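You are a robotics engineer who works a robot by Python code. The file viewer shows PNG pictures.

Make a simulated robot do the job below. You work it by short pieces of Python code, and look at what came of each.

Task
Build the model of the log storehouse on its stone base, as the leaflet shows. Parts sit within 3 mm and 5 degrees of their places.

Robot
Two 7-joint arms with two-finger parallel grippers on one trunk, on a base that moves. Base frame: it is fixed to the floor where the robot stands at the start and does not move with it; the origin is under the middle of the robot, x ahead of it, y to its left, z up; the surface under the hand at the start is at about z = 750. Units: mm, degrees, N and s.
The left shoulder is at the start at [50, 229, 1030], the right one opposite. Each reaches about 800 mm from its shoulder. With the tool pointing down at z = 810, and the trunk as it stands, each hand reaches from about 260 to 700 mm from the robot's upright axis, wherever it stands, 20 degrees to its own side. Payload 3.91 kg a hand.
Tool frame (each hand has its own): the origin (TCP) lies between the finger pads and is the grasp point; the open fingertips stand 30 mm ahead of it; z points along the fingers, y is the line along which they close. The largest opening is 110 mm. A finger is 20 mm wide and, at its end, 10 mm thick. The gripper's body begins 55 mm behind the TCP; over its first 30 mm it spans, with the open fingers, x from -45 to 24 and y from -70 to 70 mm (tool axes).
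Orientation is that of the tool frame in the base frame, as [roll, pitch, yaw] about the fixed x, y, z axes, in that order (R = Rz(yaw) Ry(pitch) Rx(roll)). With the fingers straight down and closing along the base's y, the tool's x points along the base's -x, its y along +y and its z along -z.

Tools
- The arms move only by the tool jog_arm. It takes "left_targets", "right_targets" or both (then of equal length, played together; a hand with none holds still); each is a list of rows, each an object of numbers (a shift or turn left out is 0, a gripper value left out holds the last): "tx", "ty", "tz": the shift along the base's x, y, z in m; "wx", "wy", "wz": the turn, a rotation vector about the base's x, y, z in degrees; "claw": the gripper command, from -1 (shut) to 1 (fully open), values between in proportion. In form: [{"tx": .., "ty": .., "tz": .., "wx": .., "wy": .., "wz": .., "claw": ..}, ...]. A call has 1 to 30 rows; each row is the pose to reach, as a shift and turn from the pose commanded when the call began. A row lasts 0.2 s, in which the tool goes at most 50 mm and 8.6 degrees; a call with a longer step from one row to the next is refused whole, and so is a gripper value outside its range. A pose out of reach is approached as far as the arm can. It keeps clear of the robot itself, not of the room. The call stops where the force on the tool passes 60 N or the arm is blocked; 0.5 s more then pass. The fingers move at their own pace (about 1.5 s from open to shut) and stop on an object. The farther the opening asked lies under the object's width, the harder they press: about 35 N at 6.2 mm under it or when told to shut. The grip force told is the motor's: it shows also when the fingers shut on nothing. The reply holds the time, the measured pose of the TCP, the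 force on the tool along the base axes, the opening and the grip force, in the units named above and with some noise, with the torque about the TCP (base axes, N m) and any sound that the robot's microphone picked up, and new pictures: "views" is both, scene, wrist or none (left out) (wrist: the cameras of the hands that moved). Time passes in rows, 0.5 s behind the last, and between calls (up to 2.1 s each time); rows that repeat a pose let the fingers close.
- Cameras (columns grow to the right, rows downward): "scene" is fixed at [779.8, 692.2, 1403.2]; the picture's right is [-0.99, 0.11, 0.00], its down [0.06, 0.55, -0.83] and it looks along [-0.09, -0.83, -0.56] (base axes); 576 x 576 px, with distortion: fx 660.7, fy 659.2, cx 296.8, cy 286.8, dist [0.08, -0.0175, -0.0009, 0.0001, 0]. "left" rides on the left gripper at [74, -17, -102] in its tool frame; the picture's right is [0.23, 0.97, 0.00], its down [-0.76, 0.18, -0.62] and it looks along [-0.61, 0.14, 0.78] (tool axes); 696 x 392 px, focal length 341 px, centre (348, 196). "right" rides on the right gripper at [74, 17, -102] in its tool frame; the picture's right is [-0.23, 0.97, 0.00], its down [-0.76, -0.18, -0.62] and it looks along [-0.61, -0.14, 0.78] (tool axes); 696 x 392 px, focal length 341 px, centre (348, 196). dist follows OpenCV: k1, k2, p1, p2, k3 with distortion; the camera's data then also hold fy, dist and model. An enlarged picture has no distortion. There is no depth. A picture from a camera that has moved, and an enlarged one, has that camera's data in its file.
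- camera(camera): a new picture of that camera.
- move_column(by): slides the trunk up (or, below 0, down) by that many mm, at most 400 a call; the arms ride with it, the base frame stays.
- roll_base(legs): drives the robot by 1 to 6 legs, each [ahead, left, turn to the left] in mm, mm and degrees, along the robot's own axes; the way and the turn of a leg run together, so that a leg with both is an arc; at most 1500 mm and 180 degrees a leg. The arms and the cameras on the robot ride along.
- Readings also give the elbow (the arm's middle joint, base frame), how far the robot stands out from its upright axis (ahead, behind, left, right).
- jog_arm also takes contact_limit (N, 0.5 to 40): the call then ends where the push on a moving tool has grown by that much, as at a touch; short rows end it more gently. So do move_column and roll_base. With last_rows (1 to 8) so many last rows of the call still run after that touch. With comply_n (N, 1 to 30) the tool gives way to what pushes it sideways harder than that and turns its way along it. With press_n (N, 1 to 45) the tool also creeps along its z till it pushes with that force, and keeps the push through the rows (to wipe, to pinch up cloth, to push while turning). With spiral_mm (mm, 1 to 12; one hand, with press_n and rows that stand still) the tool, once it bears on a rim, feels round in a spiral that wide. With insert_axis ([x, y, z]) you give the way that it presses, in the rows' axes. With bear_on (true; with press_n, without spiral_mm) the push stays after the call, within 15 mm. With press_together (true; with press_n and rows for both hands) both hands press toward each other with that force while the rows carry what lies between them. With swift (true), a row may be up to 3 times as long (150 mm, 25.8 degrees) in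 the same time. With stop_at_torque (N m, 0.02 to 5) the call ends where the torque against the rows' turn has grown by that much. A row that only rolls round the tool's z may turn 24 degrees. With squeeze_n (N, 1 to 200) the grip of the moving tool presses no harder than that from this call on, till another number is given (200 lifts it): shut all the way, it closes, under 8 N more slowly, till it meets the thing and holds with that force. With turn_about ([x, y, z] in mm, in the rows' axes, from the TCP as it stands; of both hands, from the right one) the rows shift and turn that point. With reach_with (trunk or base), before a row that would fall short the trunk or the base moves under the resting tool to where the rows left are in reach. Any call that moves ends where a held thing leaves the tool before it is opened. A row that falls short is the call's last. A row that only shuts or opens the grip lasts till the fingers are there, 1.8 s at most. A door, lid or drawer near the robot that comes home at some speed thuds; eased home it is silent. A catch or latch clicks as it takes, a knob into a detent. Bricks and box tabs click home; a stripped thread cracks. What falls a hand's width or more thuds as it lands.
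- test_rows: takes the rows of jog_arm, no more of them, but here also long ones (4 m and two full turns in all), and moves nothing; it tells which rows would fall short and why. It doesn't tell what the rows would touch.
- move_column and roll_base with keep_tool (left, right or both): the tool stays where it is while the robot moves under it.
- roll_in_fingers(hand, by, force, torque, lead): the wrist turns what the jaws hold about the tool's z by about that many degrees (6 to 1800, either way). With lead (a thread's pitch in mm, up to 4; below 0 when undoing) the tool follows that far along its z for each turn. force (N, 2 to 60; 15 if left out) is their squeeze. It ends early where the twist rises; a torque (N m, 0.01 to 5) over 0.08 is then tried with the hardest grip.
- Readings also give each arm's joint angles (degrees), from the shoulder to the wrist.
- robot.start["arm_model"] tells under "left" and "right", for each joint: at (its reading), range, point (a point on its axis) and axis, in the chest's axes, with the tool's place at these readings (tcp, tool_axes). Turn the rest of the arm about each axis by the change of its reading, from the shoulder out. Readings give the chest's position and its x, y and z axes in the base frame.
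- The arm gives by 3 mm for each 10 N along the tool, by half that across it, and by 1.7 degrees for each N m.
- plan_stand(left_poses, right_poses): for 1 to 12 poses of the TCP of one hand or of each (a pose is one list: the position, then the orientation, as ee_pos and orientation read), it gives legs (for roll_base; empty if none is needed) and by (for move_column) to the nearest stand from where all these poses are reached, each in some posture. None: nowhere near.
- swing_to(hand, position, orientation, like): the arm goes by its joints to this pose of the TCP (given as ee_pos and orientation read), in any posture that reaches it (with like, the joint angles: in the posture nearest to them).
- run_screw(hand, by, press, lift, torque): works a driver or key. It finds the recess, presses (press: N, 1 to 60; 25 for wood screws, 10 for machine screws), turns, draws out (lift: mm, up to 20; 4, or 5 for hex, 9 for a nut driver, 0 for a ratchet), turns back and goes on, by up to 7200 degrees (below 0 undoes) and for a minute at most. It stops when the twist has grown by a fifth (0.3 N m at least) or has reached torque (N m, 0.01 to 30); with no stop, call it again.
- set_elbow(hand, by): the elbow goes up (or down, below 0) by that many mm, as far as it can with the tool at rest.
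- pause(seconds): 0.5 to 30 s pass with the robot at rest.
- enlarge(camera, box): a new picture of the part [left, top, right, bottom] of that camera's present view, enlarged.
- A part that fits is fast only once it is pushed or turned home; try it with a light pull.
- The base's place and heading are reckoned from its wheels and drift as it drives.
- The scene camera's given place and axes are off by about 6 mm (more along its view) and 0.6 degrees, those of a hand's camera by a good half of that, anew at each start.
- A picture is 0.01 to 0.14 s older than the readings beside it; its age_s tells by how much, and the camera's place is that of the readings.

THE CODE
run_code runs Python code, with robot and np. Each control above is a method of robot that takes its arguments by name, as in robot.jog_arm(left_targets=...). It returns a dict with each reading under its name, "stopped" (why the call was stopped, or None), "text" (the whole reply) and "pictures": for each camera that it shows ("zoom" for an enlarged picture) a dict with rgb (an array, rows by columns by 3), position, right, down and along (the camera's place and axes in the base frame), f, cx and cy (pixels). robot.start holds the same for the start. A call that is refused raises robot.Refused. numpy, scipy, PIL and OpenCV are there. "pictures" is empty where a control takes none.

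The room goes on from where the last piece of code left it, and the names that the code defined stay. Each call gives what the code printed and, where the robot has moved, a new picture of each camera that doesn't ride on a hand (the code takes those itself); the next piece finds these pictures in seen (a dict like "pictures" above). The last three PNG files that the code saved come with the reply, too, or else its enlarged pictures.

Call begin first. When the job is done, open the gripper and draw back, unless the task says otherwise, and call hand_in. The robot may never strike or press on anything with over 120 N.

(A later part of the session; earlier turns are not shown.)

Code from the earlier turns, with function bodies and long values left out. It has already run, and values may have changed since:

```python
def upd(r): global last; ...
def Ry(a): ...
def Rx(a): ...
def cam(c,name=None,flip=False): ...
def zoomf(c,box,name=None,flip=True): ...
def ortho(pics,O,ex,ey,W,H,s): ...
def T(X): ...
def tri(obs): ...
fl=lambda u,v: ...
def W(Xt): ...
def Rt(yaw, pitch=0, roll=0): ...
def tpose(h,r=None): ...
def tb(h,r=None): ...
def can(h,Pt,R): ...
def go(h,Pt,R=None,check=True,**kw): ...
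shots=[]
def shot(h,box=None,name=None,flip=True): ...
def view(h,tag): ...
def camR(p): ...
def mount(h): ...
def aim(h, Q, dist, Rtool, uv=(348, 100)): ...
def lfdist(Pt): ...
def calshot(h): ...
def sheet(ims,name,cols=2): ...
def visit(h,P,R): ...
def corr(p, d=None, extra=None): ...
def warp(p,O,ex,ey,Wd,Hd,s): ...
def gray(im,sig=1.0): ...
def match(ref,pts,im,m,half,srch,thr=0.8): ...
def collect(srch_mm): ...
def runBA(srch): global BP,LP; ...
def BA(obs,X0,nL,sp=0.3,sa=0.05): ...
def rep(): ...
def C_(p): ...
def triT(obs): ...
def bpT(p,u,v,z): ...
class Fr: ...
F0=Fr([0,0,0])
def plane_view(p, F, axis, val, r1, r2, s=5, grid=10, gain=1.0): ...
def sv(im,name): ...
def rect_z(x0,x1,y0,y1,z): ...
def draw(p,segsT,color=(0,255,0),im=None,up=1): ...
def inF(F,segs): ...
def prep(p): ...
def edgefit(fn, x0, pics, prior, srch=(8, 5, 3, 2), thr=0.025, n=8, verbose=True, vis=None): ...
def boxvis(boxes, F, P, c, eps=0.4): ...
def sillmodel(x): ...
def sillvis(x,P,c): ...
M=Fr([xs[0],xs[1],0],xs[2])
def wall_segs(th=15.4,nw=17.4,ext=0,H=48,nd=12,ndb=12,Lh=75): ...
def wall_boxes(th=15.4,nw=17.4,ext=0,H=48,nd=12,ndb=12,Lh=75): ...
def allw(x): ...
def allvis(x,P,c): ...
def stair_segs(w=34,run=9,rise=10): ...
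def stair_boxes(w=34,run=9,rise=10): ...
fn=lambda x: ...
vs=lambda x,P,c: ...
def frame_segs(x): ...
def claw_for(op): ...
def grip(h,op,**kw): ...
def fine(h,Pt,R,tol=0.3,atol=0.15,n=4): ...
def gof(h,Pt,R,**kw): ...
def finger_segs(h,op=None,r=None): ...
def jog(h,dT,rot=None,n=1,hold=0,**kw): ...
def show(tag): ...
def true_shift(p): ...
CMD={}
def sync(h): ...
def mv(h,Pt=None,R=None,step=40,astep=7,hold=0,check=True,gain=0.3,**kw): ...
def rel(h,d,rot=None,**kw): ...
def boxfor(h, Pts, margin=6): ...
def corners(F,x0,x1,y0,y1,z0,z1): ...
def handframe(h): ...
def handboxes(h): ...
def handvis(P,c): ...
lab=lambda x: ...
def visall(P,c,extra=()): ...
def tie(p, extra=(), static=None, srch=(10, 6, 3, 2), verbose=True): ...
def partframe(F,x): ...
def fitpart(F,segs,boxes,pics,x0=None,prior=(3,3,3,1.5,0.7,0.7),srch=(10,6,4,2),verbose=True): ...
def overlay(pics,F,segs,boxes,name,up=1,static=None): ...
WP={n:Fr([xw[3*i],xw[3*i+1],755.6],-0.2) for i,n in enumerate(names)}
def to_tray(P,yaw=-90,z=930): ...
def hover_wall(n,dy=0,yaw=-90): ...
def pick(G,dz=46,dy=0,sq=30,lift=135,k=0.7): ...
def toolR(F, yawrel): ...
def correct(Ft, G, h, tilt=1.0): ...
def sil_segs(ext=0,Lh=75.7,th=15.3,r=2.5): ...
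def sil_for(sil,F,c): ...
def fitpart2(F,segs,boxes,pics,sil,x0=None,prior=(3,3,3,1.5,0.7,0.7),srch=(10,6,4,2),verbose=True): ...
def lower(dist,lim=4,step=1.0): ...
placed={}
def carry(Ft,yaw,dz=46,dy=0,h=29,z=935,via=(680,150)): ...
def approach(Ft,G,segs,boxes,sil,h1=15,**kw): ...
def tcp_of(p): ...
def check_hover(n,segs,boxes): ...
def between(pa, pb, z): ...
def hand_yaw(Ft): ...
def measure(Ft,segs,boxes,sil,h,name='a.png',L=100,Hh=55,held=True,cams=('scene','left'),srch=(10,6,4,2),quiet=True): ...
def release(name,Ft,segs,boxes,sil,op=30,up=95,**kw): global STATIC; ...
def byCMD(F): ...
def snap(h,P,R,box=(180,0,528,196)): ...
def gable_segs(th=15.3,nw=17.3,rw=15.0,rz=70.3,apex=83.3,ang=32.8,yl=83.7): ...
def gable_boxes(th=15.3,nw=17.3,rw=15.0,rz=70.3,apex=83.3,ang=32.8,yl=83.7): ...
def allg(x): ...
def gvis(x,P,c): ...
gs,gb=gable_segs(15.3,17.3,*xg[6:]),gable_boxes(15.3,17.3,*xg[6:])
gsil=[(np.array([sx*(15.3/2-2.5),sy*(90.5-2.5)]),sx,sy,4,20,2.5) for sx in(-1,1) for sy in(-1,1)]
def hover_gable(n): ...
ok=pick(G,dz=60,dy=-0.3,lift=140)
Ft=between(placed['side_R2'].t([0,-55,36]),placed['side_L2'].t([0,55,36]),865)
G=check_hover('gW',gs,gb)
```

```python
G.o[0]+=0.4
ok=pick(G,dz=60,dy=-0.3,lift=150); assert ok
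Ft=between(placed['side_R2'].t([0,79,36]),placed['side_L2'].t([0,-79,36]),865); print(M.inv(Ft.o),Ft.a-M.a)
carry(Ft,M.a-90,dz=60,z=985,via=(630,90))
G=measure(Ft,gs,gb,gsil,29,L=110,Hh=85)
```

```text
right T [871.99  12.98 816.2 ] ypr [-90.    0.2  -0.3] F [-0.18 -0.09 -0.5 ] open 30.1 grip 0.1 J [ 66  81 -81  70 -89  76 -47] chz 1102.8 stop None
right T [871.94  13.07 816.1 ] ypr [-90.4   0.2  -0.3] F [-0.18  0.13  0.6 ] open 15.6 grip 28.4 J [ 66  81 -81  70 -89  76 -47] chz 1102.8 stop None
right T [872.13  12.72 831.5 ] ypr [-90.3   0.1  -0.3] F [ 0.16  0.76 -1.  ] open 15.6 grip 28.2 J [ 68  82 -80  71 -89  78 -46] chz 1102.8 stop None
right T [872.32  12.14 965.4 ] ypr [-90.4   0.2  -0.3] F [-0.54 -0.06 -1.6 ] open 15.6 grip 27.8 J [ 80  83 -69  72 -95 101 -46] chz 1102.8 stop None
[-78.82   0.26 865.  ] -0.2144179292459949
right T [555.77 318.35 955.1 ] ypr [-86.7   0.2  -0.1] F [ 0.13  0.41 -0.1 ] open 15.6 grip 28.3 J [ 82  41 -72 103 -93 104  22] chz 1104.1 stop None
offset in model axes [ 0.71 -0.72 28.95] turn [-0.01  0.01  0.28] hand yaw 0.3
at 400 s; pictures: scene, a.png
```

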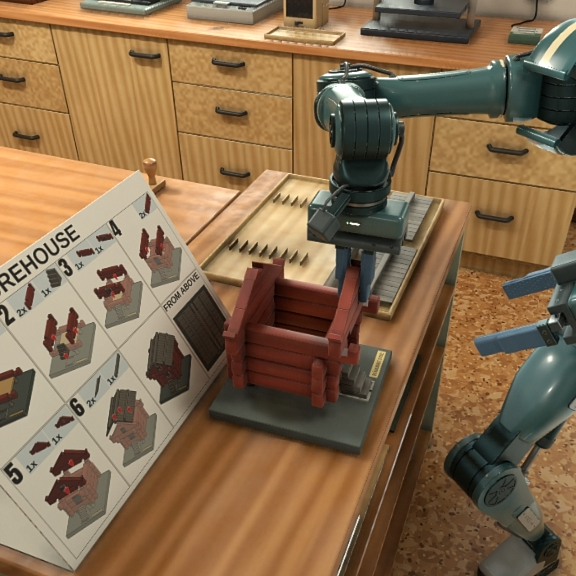

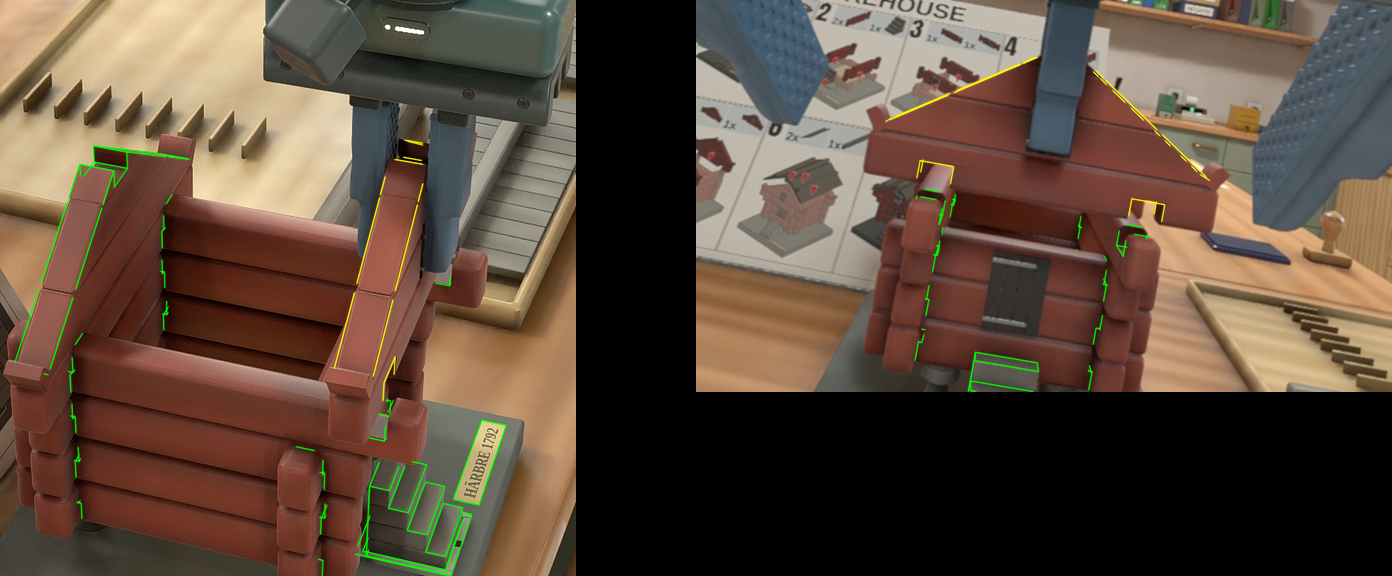

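```python
G=approach(Ft,G,gs,gb,gsil,L=110,Hh=85)
h=(G.o-Ft.o)[2]
lower(h+0.3,lim=2.5,step=0.6)
G=measure(Ft,gs,gb,gsil,0,'b.png',L=110,Hh=85)
```

```text
offset in model axes [ 0.08  0.03 14.84] turn [ 0.02  0.01 -0.1 ] hand yaw -0.09
lowered 7.3 | stopped in row 14 (right hand): the force on the tool change []
right T [554.9  317.44 933.1 ] ypr [-87.2   0.4  -0.3] F [-0.17 -0.32 -0.9 ] open 15.6 grip 27.7 J [ 83  42 -77 103 -93  99  22] chz 1104.6 stop None
offset in model axes [ 1.03  0.63 -1.41] turn [-0.03  0.01 -0.04] hand yaw -0.09
at 405 s; pictures: scene, a.png, b.png
```

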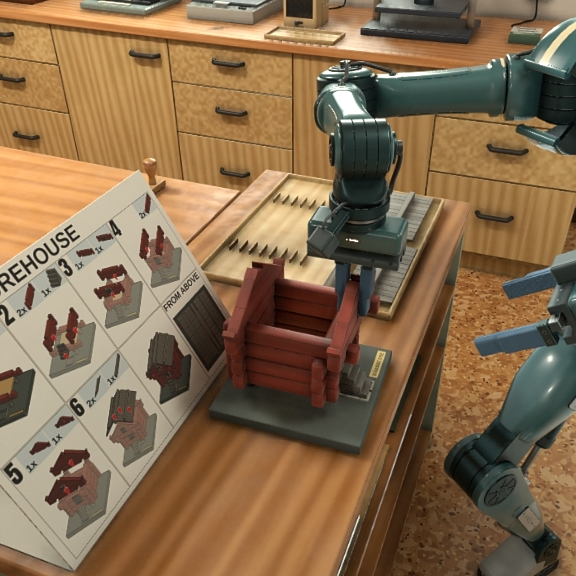

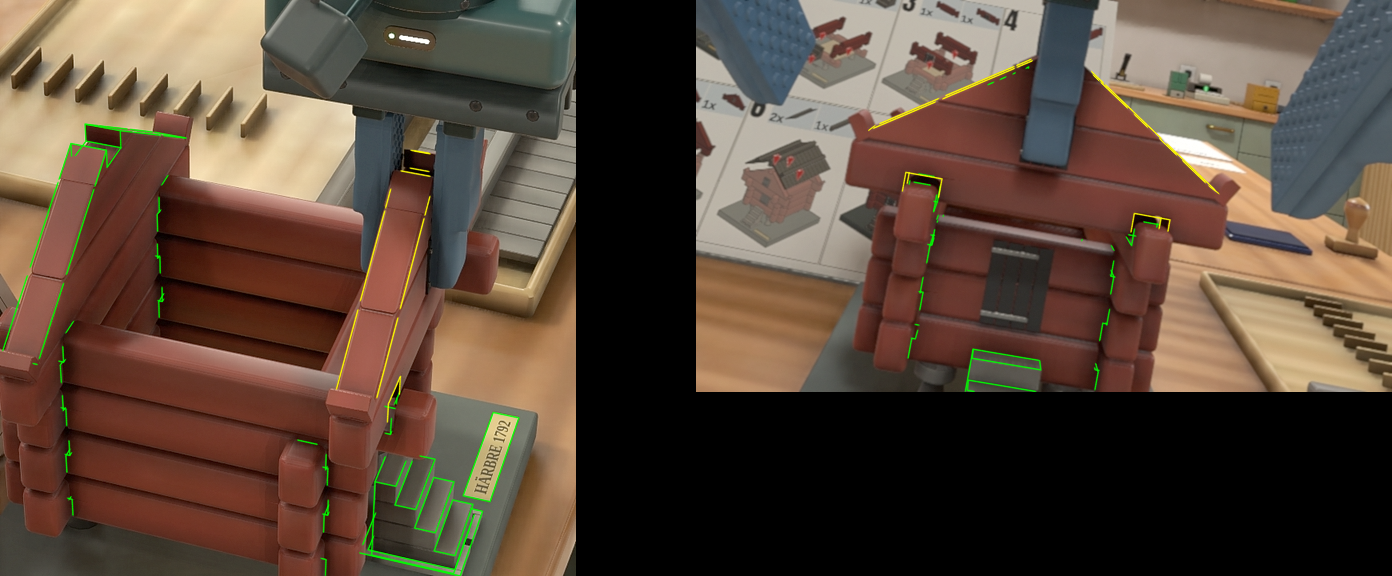

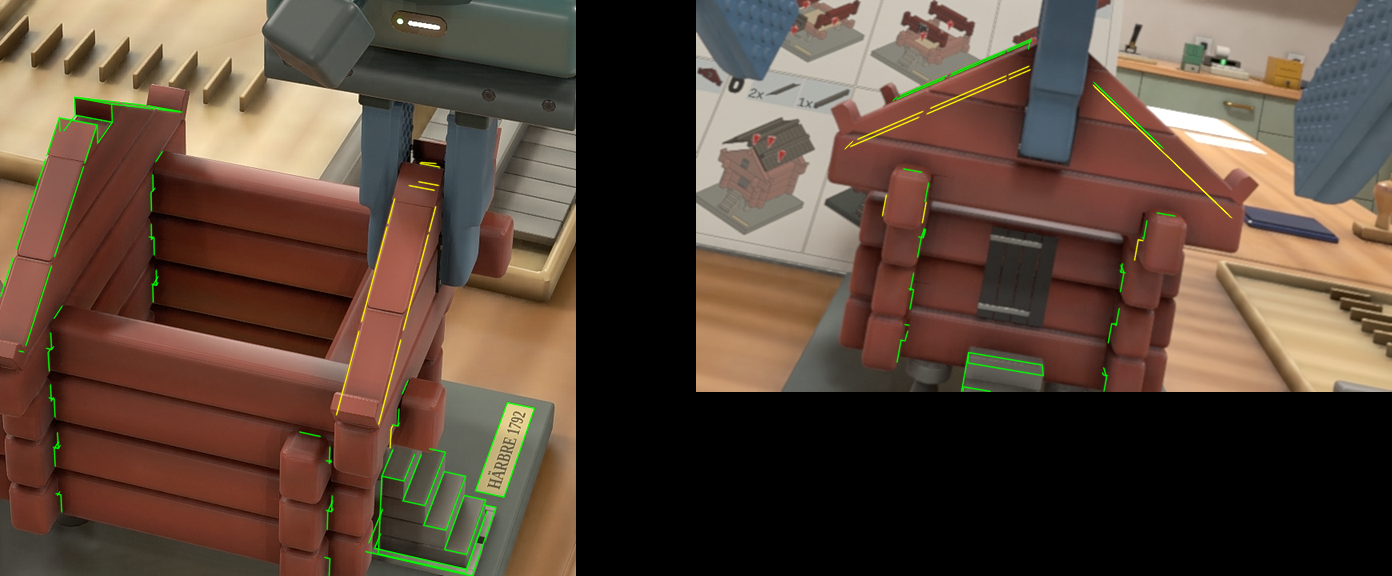

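```python
G=measure(Ft,gs,gb,gsil,7,'a.png',L=110,Hh=85)
r=upd(robot.pause(seconds=1)); tb('right')
h=(G.o-Ft.o)[2]
lower(h+0.3,lim=3.5,step=0.6)
h=tpose('right')[0][2]-925
G=measure(Ft,gs,gb,gsil,max(h,0),'b.png',L=110,Hh=85)
```

```text
offset in model axes [-0.36  0.37  9.97] turn [ 0.04  0.   -0.12] hand yaw -0.09
right T [554.81 317.61 933.4 ] ypr [-87.2   0.3  -0.2] F [ 0.55 -0.39 -1.  ] open 15.6 grip 28.0 J [ 83  42 -77 103 -93  99  22] chz 1105.9 stop None
lowered 10.3 |  []
right T [554.52 318.59 923.5 ] ypr [-87.2   0.3  -0.2] F [-0.04 -0.36  1.4 ] open 15.6 grip 27.6 J [ 82  42 -78 103 -94  98  22] chz 1105.9 stop None
offset in model axes [-0.2   0.73 -0.38] turn [-0.03  0.   -0.12] hand yaw -0.09
at 410 s; pictures: scene, a.png, b.png
```

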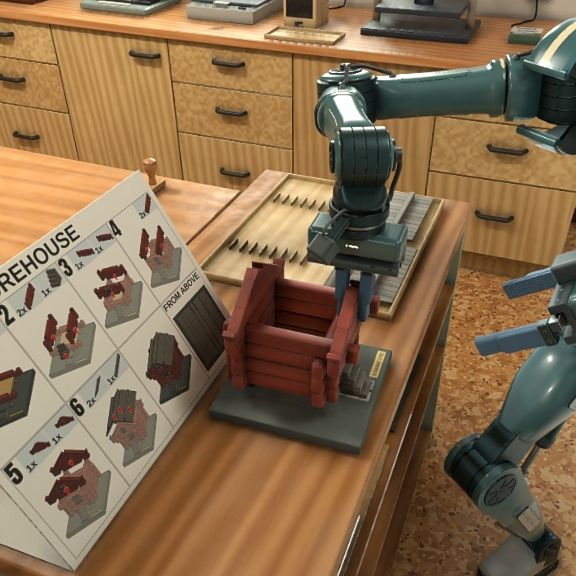

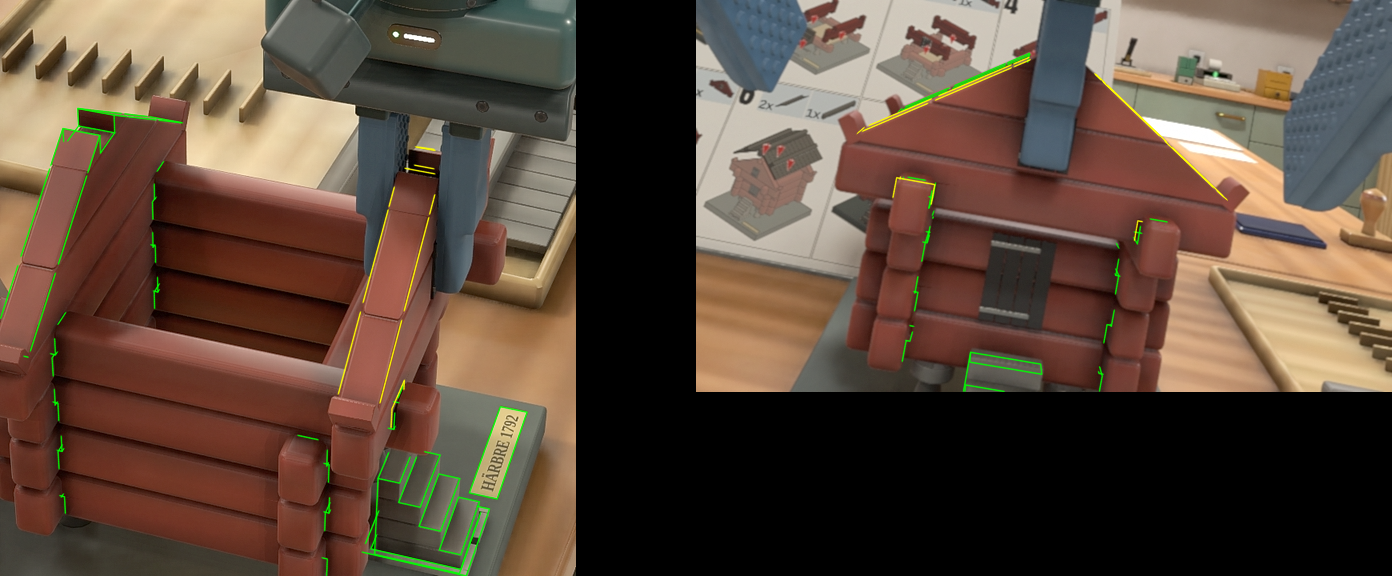

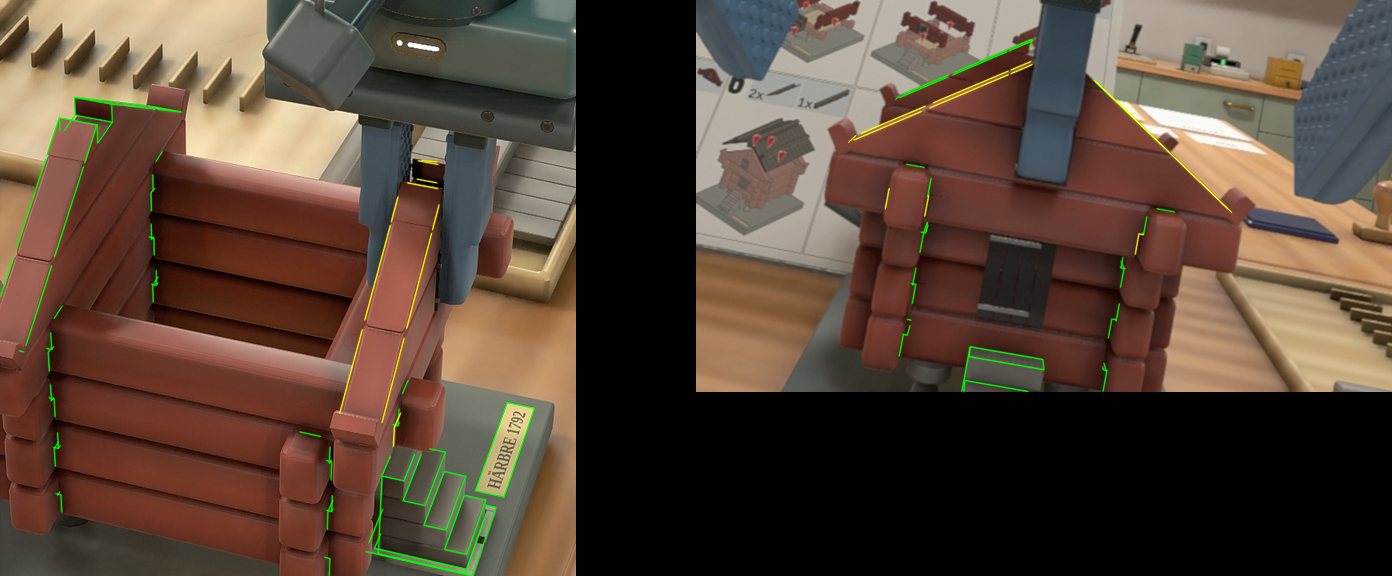

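```python
rel('right',[0,0,0.6],hold=1)
G=release('gable_front',Ft,gs,gb,gsil,up=72,L=110,Hh=85)
mv('right',[600,120,995],Rt(-90)); grip('right',110)
ri=[]
for P,R in [([660,80,935],Rt(-90)),([600,80,935],Rt(-90)),([610,-130,935],Rt(-90))]:
    try: ri.append(snap('right',P,R))
    except RuntimeError as e: print(e)
sheet([shots[i]['rgb'][::-1,::-1] for i in ri],'a.png')
```

```text
right T [555.95 318.67 923.3 ] ypr [-87.2   0.3  -0.2] F [ 0.19 -0.35 -0.6 ] open 29.7 grip 0.0 J [ 82  42 -78 103 -94  98  22] chz 1105.9 stop None
offset in model axes [-0.45  0.47 -0.14] turn [-0.07  0.03 -0.28] hand yaw 0.0
221 right T [660.12  80.12 935.1 ] ypr [-90.1   0.1  -0.1] F [ 0.52  0.95 -0.3 ] open 110.2 grip 0.1 J [ 75  92 -71 124 -87  93  -3] chz 1105.9 stop None
223 right T [601.09  77.37 935.  ] ypr [-90.1   0.1  -0.1] F [ 0.62  0.1  -0.7 ] open 110.2 grip 0.1 J [ 74  93 -70 136 -86  92   8] chz 1105.9 stop None
225 right T [ 608.9  -129.34  935.2 ] ypr [-90.1  -0.    0. ] F [ 0.09  0.05 -0.3 ] open 110.2 grip 0.0 J [ 80 141 -82 137 -84  85 -39] chz 1106.2 stop None
at 423 s; pictures: scene, b.png, a.png
```

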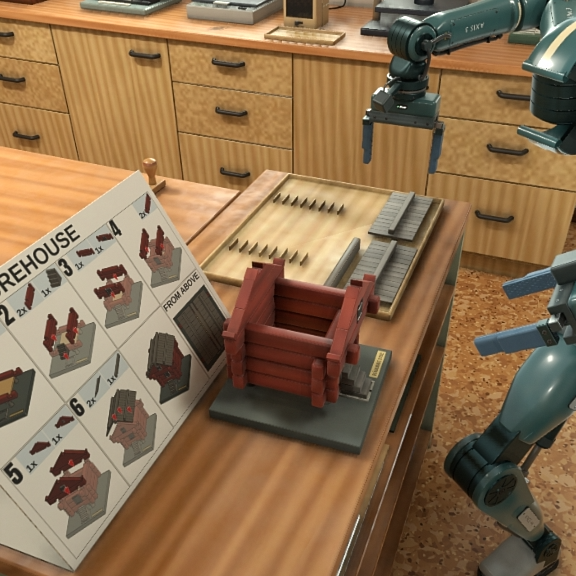

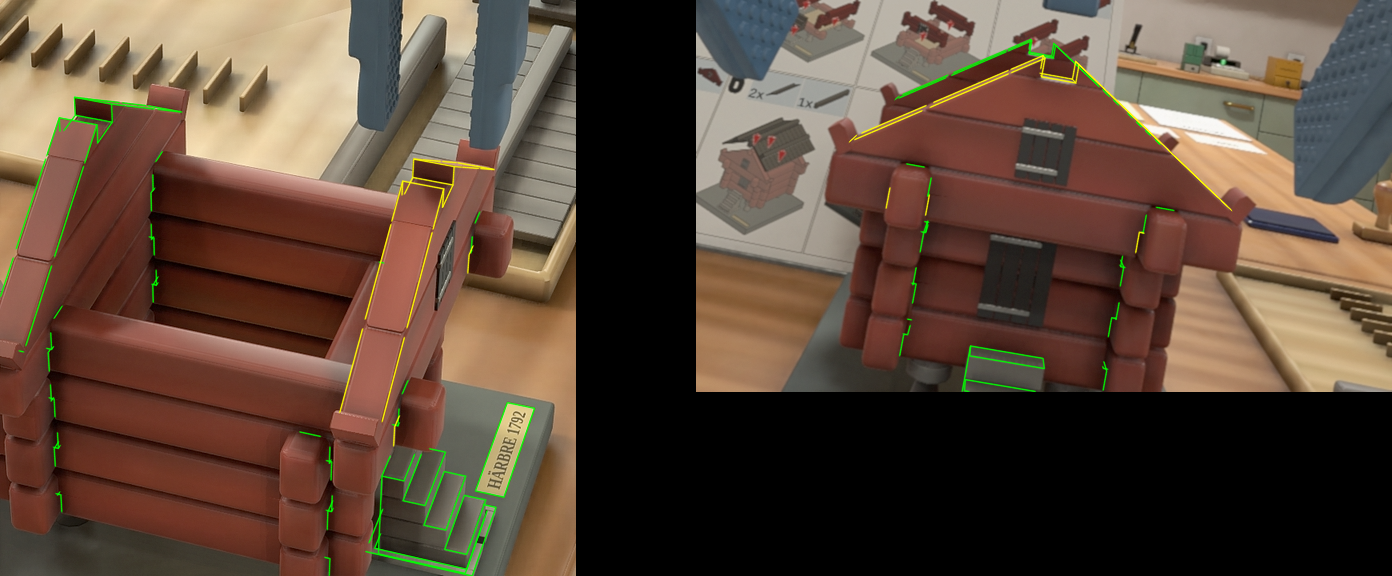

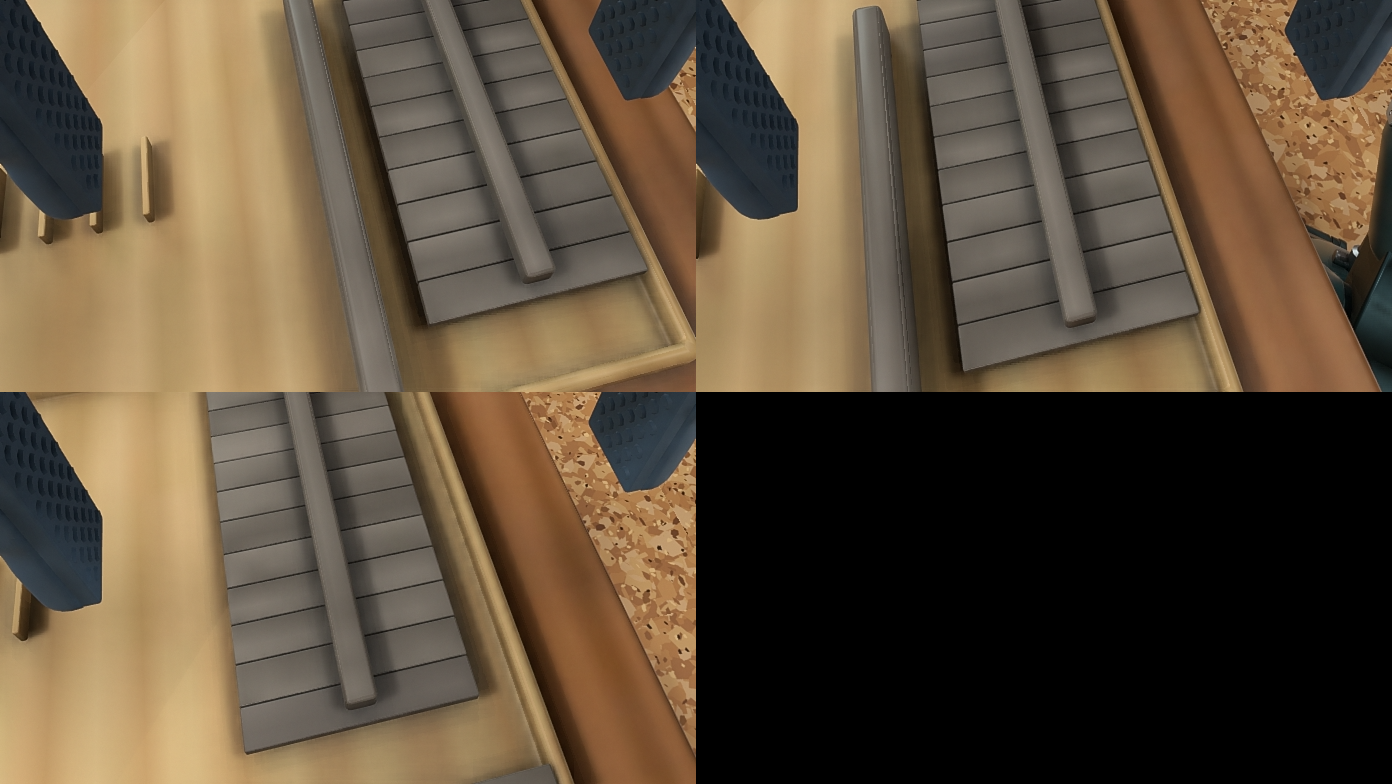

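```python
mv('right',[700,-130,935],Rt(-150))
for Q_,dist,R in [([610,-190,770],270,Rt(-180,0)),([610,-190,765],260,Rt(-180,25)),([650,20,765],270,Rt(-180,20)),([620,20,770],290,Rt(-180,-5))]:
    P=aim('right',Q_,dist,R); print(P)
    try: ri.append(snap('right',P,R))
    except RuntimeError as e: print(e)
sheet([shots[i]['rgb'][::-1,::-1] for i in ri[3:]],'a.png')
```

```text
[ 637.78 -196.6   917.6 ]
227 right T [ 636.67 -195.31  916.2 ] ypr [179.8   0.4  -0.1] F [ 0.76  0.06 -0.3 ] open 110.2 grip 0.0 J [ 75 145 -87 126 -83  78  35] chz 1102.8 stop None
[ 690.23 -195.73  880.27]
229 right T [ 690.31 -195.4   880.2 ] ypr [-179.7   25.    -0.1] F [-0.3 -0.5  0.2] open 110.2 grip 0.1 J [ 71 120 -92  96 -70  93  27] chz 1104.6 stop None
[726.59  13.4  894.19]
231 right T [726.    14.13 895.3 ] ypr [-179.9   19.7    0. ] F [ 0.26  0.59 -0.3 ] open 110.2 grip 0.1 J [ 70  95 -76  98 -73  94  57] chz 1101.2 stop None
[640.75  11.66 938.48]
233 right T [640.58  11.26 938.9 ] ypr [179.8  -5.1   0.1] F [ 0.03  0.58 -0.2 ] open 110.2 grip 0.0 J [ 79 109 -76 136 -90  89  82] chz 1107.4 stop None
at 432 s; pictures: scene, a.png
```

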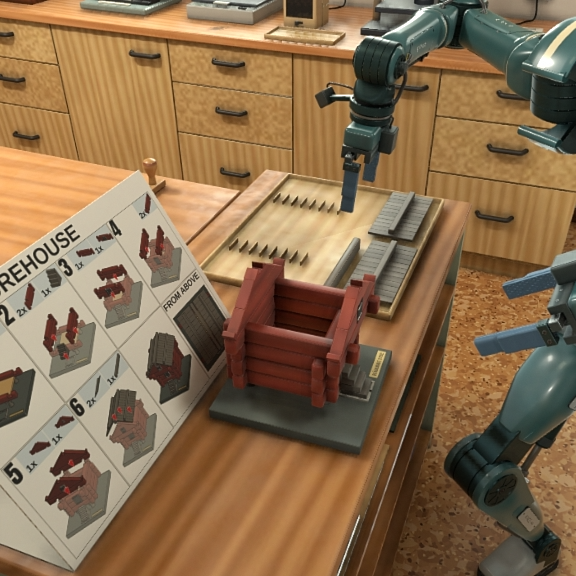

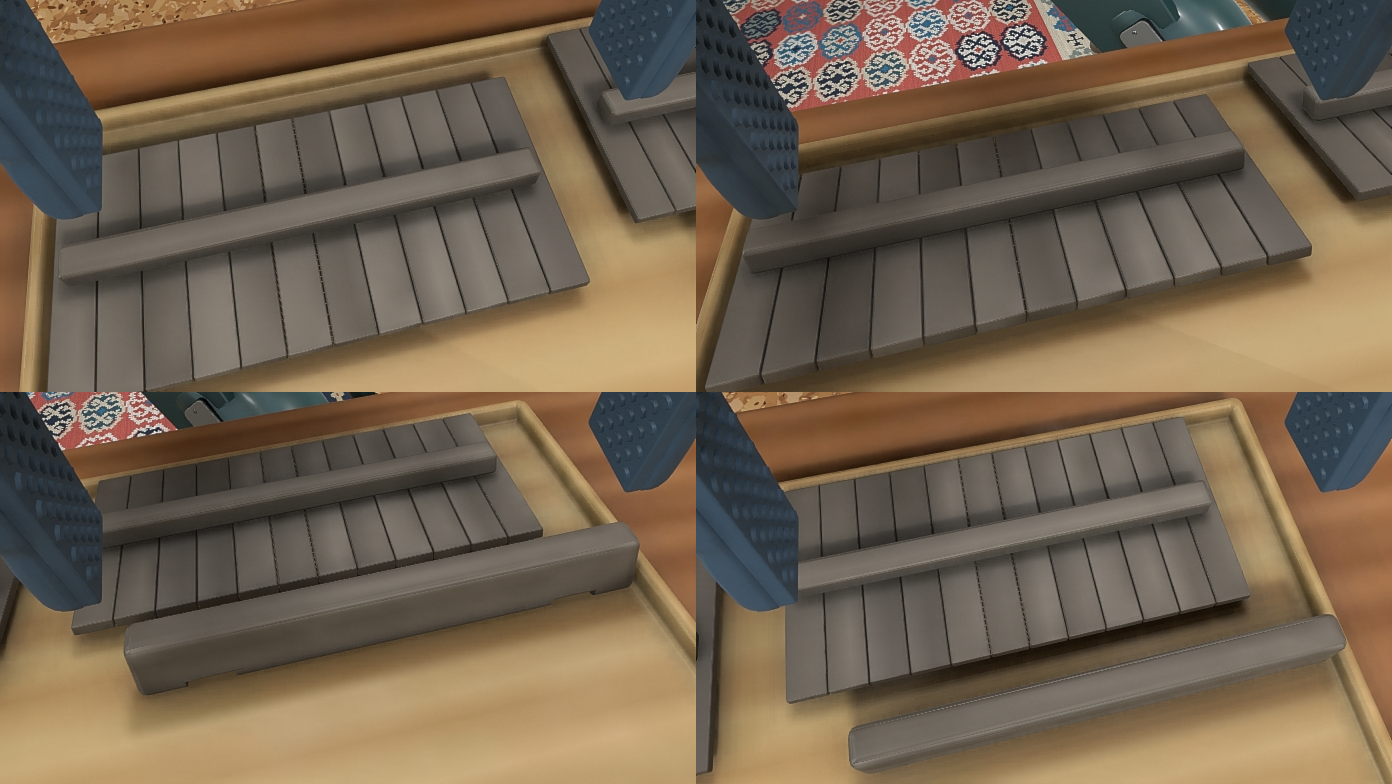

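```python
print('near panel corner +Y,+X',triT([(221,*fl(428,323)),(223,*fl(964-696,370)),(233,*fl(1249-696,596-392)),(231,*fl(542,528-392))]))
print('near panel corner +Y,-X',triT([(221,*fl(646,270)),(223,*fl(1198-696,313)),(233,*fl(1186-696,420-392)),(231,*fl(470,414-392))]))
print('far panel corner +Y,+X',triT([(225,*fl(246,750-392)),(227,*fl(589,281)),(229,*fl(1311-696,246))]))
print('far panel corner +Y,-X',triT([(225,*fl(478,695-392)),(227,*fl(504,77)),(229,*fl(1207-696,95))]))
sv(plane_view([232,233],F0,'z',768,(540,690),(-110,140),s=5,gain=1.4),'a.png')
sv(plane_view([226,227],F0,'z',768,(540,690),(-310,-60),s=5,gain=1.4),'b.png')
sv(plane_view(231,F0,'x',666,(745,795),(-80,130),s=6,gain=1.6),'c.png')
```

```text
near panel corner +Y,+X (array([638.89,  95.75, 765.93]), array([0.44, 0.81, 1.33, 1.46]))
near panel corner +Y,-X (array([552.42,  96.58, 766.01]), array([0.77, 1.26, 1.41, 0.66]))
far panel corner +Y,+X (array([ 655.14, -116.46,  766.3 ]), array([0.19, 0.29, 0.19]))
far panel corner +Y,-X (array([ 568.55, -115.8 ,  766.43]), array([0.21, 0.31, 0.3 ]))
at 432 s; pictures: a.png, b.png, c.png
```

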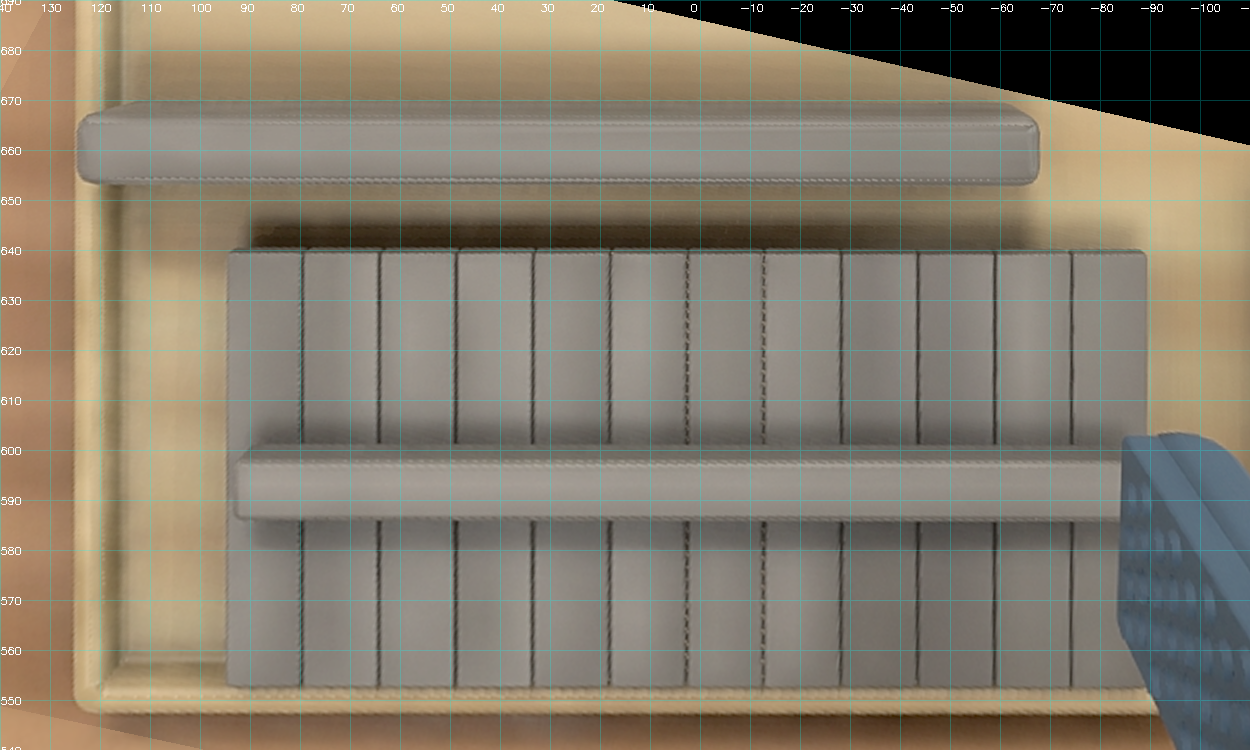

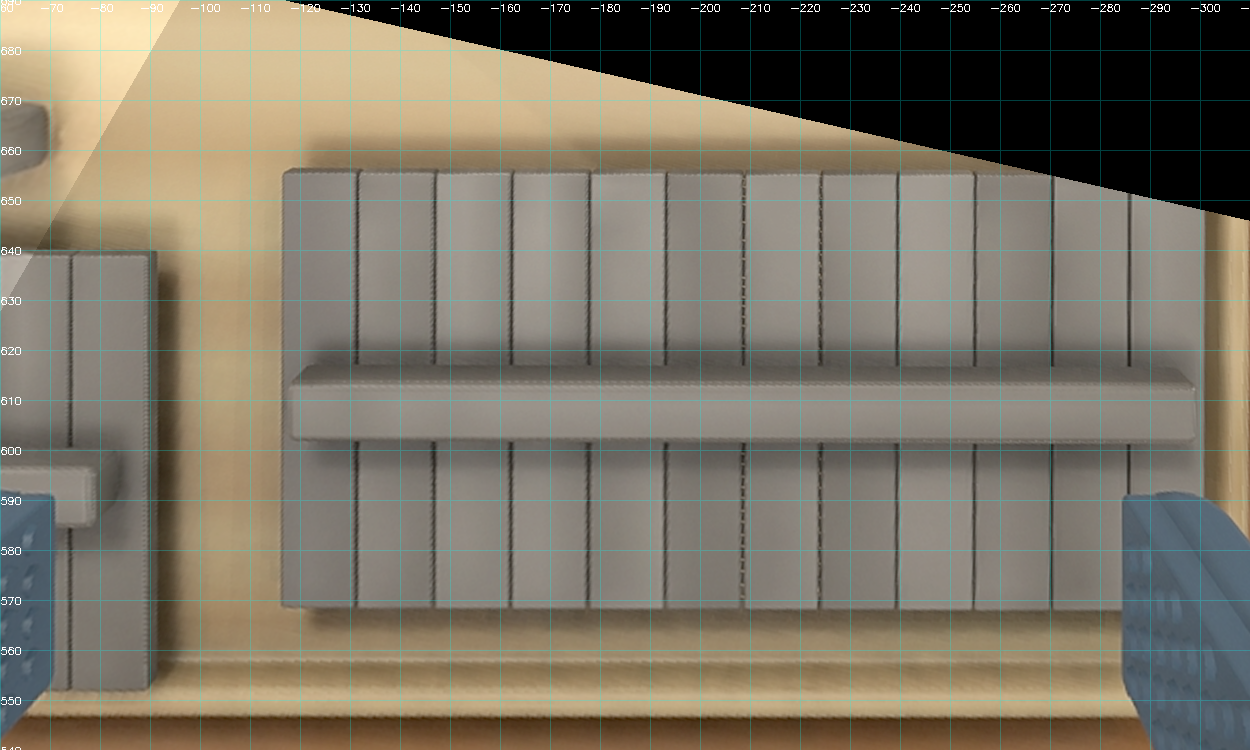

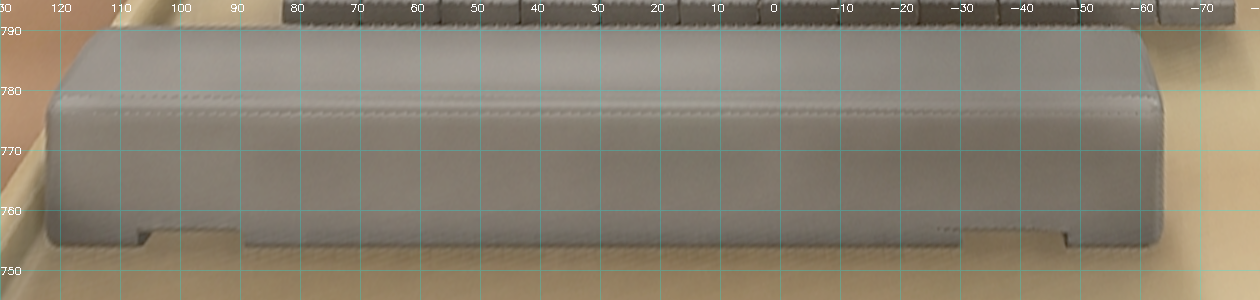

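```python
def ridge_segs(w=13,nw=17.3,nd=4,hy=67,H=24,L=92):
    s=[]
    for sx in(-1,1):
        x=sx*w/2
        for y in(-hy,hy):
            s.append(([x,y-nw/2,nd],[x,y+nw/2,nd]))
            for e in(-1,1): s.append(([x,y+e*nw/2,1],[x,y+e*nw/2,nd]))
    return s
def ridge_boxes(w=13,nw=17.3,nd=4,hy=67,H=24,L=92):
    t=w/2; return [(-t,t,-L,L,nd,H-1),(-t,t,-hy+nw/2,hy-nw/2,0,10),(-t,t,-L,-hy-nw/2,0,10),(-t,t,hy+nw/2,L,0,10)]
def long_sil(F,c,w,z0,z1,r,y0,y1):
    # silhouette lines of a rounded bar along local y
    cl=F.inv(c); out=[]
    for sx in(-1,1):
        for sz,z in[(-1,z0+r),(1,z1-r)]:
            cen=np.array([sx*(w/2-r),z]); d=cl[[0,2]]-cen; d/=np.linalg.norm(d)
            for n in (np.array([-d[1],d[0]]),np.array([d[1],-d[0]])):
                if n[0]*sx>=0 and n[1]*sz>=0:
                    q=cen+n*r; out+= [([q[0],a,q[1]],[q[0],b,q[1]]) for a,b in [(y0,(y0+y1)/2),((y0+y1)/2,y1)]]
    return out
def multi(fn,pics):
    # fn(x,c)-> (frame, segs, boxes); silhouettes differ per picture
    cs=[T(C_(p)['position']) for p in pics]
    def build(x0):
        counts=[len(fn(x0,c)[1]) for c in cs]; own=np.repeat(np.repeat(np.arange(len(cs)),counts),8)
        def f(x):
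            out=[]
            for c,n in zip(cs,counts):
                F,s,b=fn(x,c); s=(s+[s[0]]*n)[:n]; out+=inF(F,s)
            return out
        def vis(x,P,c):
            k=int(np.argmin([np.linalg.norm(c-c_) for c_ in cs])); F,s,b=fn(x,c)
            return (own==k)&boxvis(b,F,P,c,eps=1.0)
        return f,vis
    return build
def ridge_fn(x,c,F=None):
    F=F or Fr([x[0],x[1],755.6],x[2]); w,nd,H,L=x[3:7]
    sil=[(np.array([sx*(w/2-2.5),sy*(L-2.5)]),sx,sy,4,H-4,2.5) for sx in(-1,1) for sy in(-1,1)]
    return F,ridge_segs(w,17.3,nd,67,H,L)+long_sil(F,c,w,0,H,2.5,-50,50)+sil_for(sil,F,c),ridge_boxes(w,17.3,nd,67,H,L)
pics=[221,223,231,233]; x0=[662.5,29,0,13,4,24,92]
f,v=multi(ridge_fn,pics)(x0); xr=edgefit(f,x0,pics,[2,2,1,1,1,1,2],vis=v,srch=(6,4,3))
def panel_segs(w=86.5,L=184,t=5,bw=12,bh=12,bl=174,bx=0):
    # origin: middle of the top surface; local y along the length
    s=rect_z(-w/2,w/2,-L/2,L/2,0)
    for i in range(1,12):
        y=-L/2+i*L/12; s+=[([-w/2+1,y,0],[-10,y,0]),([10,y,0],[w/2-1,y,0])]
    return s
def panel_boxes(w=86.5,L=184,t=5,bw=12,bh=12,bl=174,bx=0): return [(-w/2,w/2,-L/2,L/2,-t,0),(bx-bw/2,bx+bw/2,-bl/2,bl/2,-1,bh)]
def panel_fn(x,c):
    F=Fr(x[:3],x[3]); w,L,bw,bh,bx=x[4:9]
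    s=rect_z(-w/2,w/2,-L/2,L/2,0)+[(np.array(a)+[bx,0,0],np.array(b)+[bx,0,0]) for a,b in long_sil(F,c,bw,-8,bh,1.5,-70,70) if a[2]>0]+[([bx+e*bw/2,-70,0],[bx+e*bw/2,70,0]) for e in(-1,1)]
    return F,s,panel_boxes(w,L,5,bw,bh,174,bx)
xp=[]
for pics,x0 in [([221,223,231,233],[596,3.5,766.2,-0.2,86.5,184,12,12,0]),([225,227,229],[612,-208.5,766.2,-0.2,86.5,184,12,12,0])]:
    f,v=multi(panel_fn,pics)(x0); xp.append(edgefit(f,x0,pics,[2,2,1,1,2,2,2,2,2],vis=v,srch=(6,4,3)))
def dr(p,fn,x,im=None):
    F,s,b=fn(x,T(C_(p)['position'])); return draw(p,inF(F,s),(255,255,0),im)
sheet([dr(p,ridge_fn,xr,dr(p,panel_fn,xp[0]))[::-1,::-1] for p in (223,231)]+[dr(p,panel_fn,xp[1])[::-1,::-1] for p in (225,229)],'a.png')
```

```text
fit [661.76, 29.15, -0.03, 13.21, 4.58, 24.7, 92.9] n 343 med 0.79
fit [594.75, 3.35, 765.6, -0.13, 87.99, 185.31, 11.2, 10.27, -0.64] n 201 med 0.49
fit [611.6, -208.52, 766.79, -0.23, 87.45, 185.15, 10.61, 10.76, -0.37] n 160 med 0.48
at 432 s; pictures: a.png
```

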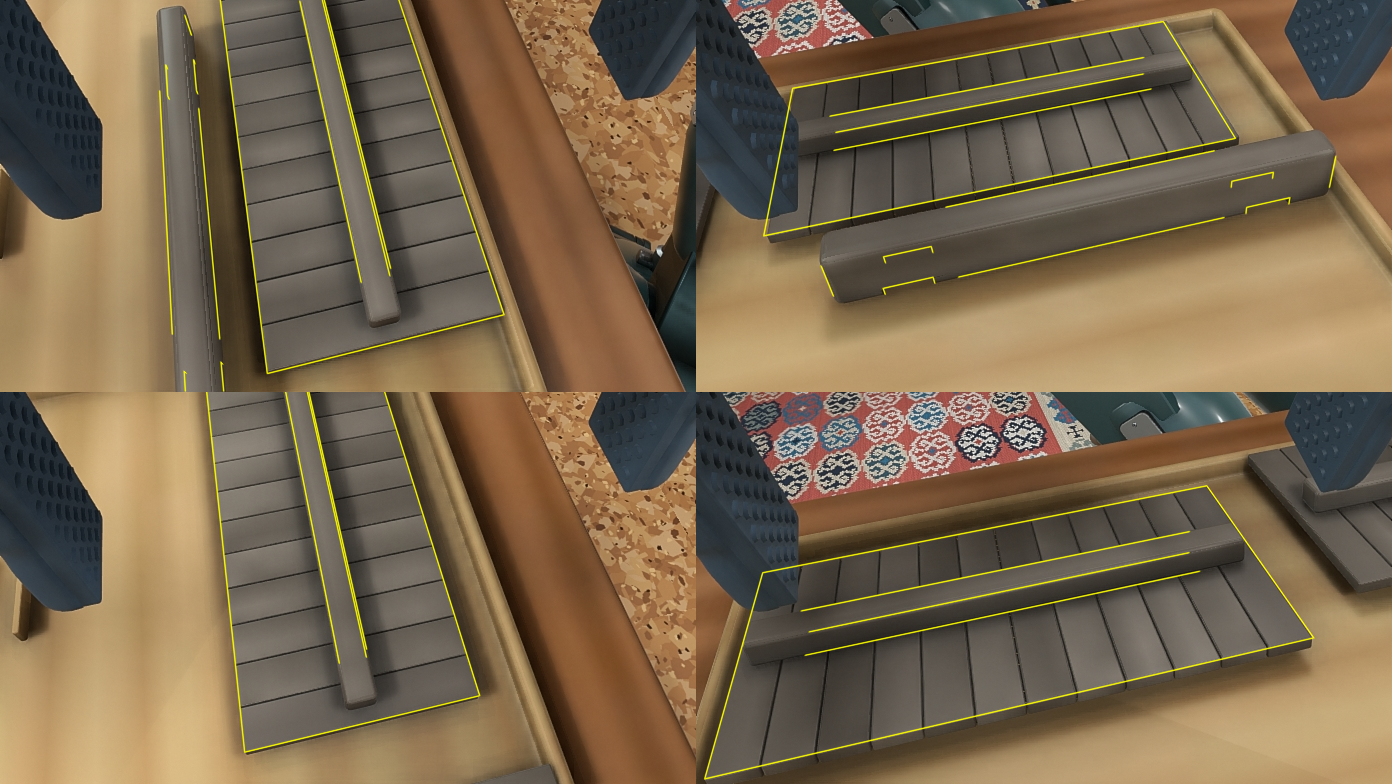

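```python
WP['ridge']=Fr([xr[0],xr[1],755.6],-0.1); F=WP['ridge']
rs,rb=ridge_segs(13.2,17.3,4.5,67,24.7,92.7),ridge_boxes(13.2,17.3,4.5,67,24.7,92.7)
mv('right',[F.o[0],F.o[1],920],Rt(-90+F.a)); grip('right',21)
mv('right',F.t([0,0,64]),Rt(-90+F.a),step=25,hold=1); tb('right')
a=shot('right',[230,0,470,200]); hand=tcp_of(a)
pics=[a]; x0=np.r_[F.o[:2],F.a,13.2,4.5,24.7,92.7]
f,v=multi(ridge_fn,pics)(x0); x=edgefit(f,x0,pics,[2,.2,.2,.01,.01,.01,.01],vis=lambda x,P,c:v(x,P,c)&handvis(P,c),srch=(10,6,4))
print(x[:2],hand,CMD['right'][0])
sv(dr(a,ridge_fn,x)[::-1,::-1].copy(),'a.png')
```

```text
right T [662.71  28.47 818.7 ] ypr [-90.1  -0.1  -0.2] F [ 0.06 -0.76 -0.7 ] open 20.7 grip 0.0 J [  69   98  -92  124 -100   70   -9] chz 1107.7 stop None
fit [662.02, 29.15, 0.01, 13.2, 4.5, 24.7, 92.7] n 23 med 0.29
[662.02  29.15] [662.99  27.97 818.85] [662.05  28.95 819.33]
at 439 s; pictures: scene, a.png
```

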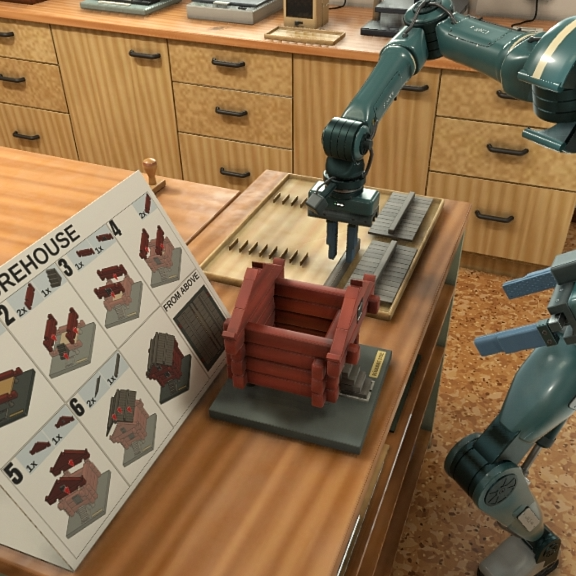

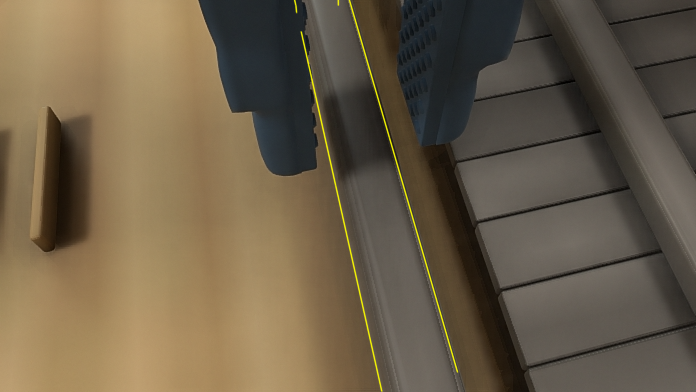

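```python
G=byCMD(F); G.o[0]-=0.6
ok=pick(G,dz=43,lift=205); assert ok
gbk,gfr=placed['gable_back'],placed['gable_front']
pa,pb=gbk.t([0,0,70.76]),gfr.t([0,0,70.76]); print(M.inv(pa),M.inv(pb))
Ft=between(pa,pb,(pa[2]+pb[2])/2-4.5); print(M.inv(Ft.o),Ft.a-M.a)
Ph=Ft.t([0,0,43])
mv('right',[640,130,1008],Rt(-30)); mv('right',[Ph[0],Ph[1],1008],Rt(M.a)); tb('right')
r=mv('right',Ph+[0,0,17],step=4,contact_limit=3); tb('right')
def measureR(Ft,h,name='a.png',held=True,srch=(10,6,4,2)):
    g=Fr(Ft.o+[0,0,h],R=Ft.R)
    ps=[shot('scene',boxfor('scene',corners(g,-25,25,-100,100,-h-25,30)))]
    b=np.array(boxfor('left',corners(g,-45,45,-90,95,-h-35,30),2)); ps.append(shot('left',b))
    ps[0]['extra']=measure.ps[0]['extra']
    st=inF(gbk,gs)+inF(gfr,gs)
    for p in ps: tie(p,[(g,rb)],static=st)
    fn=lambda x,c: ridge_fn([0,0,0,13.2,4.5,24.7,92.7],c,partframe(g,x))
    x0=np.zeros(6); x0[3]=hand_yaw(Ft) if held else 0
    f,v=multi(fn,ps)(x0)
    x=edgefit(f,x0,ps,(3,3,3,0.1 if held else .3,0.15,0.03),vis=lambda x,P,c:v(x,P,c)&visall(P,c),srch=srch)
    G=partframe(g,x)
    ims=[dr(p,fn,x,draw(p,st)) for p in ps]; sheet([ims[0],ims[1][::-1,::-1]],name)
    print('offset in model axes',M.R.inv().apply(G.o-Ft.o),'turn',M.R.inv().apply((G.R*Ft.R.inv()).as_rotvec(degrees=True)),'hand yaw',round(x0[3],2))
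    return G
G=measureR(Ft,17)
```

```text
right T [661.5   28.62 797.8 ] ypr [-90.1  -0.1  -0.1] F [ 0.27 -0.08  0.8 ] open 20.7 grip 0.1 J [  67   97  -94  122 -102   66   -8] chz 1107.7 stop None
right T [661.5   28.62 797.7 ] ypr [-90.1  -0.1  -0.1] F [-0.64  0.57  0.9 ] open 12.8 grip 30.1 J [  67   97  -94  122 -102   66   -8] chz 1107.7 stop None
right T [660.69  28.87 813.5 ] ypr [-90.1  -0.1  -0.1] F [-0.09  0.18 -0.4 ] open 12.8 grip 31.0 J [  68   98  -92  124 -101   69   -8] chz 1107.7 stop None
right T [ 662.21   28.99 1003.  ] ypr [-90.1  -0.2  -0.1] F [-0.16 -0.76  0.4 ] open 12.8 grip 30.7 J [ 83 100 -65 125 -79 104 -10] chz 1105.8 stop None
[ 54.83   0.57 935.57] [-79.24   0.82 935.62]
[-12.21   0.69 931.09] -270.1089726295966
right T [ 621.52  322.72 1008.2 ] ypr [ 3.1 -0.1 -0. ] F [-0.54  0.17 -1.1 ] open 12.8 grip 30.5 J [ 86  41 -67  91 -93 110 -81] chz 1105.8 stop None
right T [621.65 320.98 990.8 ] ypr [ 3.  -0.1 -0. ] F [-0.08 -0.27 -0.4 ] open 12.8 grip 30.8 J [ 84  42 -68  92 -94 108 -81] chz 1105.8 stop None
fit [0.15, 0.13, 0.41, -0.01, 0.03, 0.01] n 239 med 0.55
fit [-0.1, -0.81, -1.01, 0.0, 0.12, 0.04] n 317 med 0.79
fit [0.64, -1.57, 0.05, 0.11, -0.07, -0.0] n 171 med 0.43
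offset in model axes [ 1.57  0.64 17.05] turn [ 0.   -0.07  0.11] hand yaw 0.04
at 451 s; pictures: scene, a.png
```

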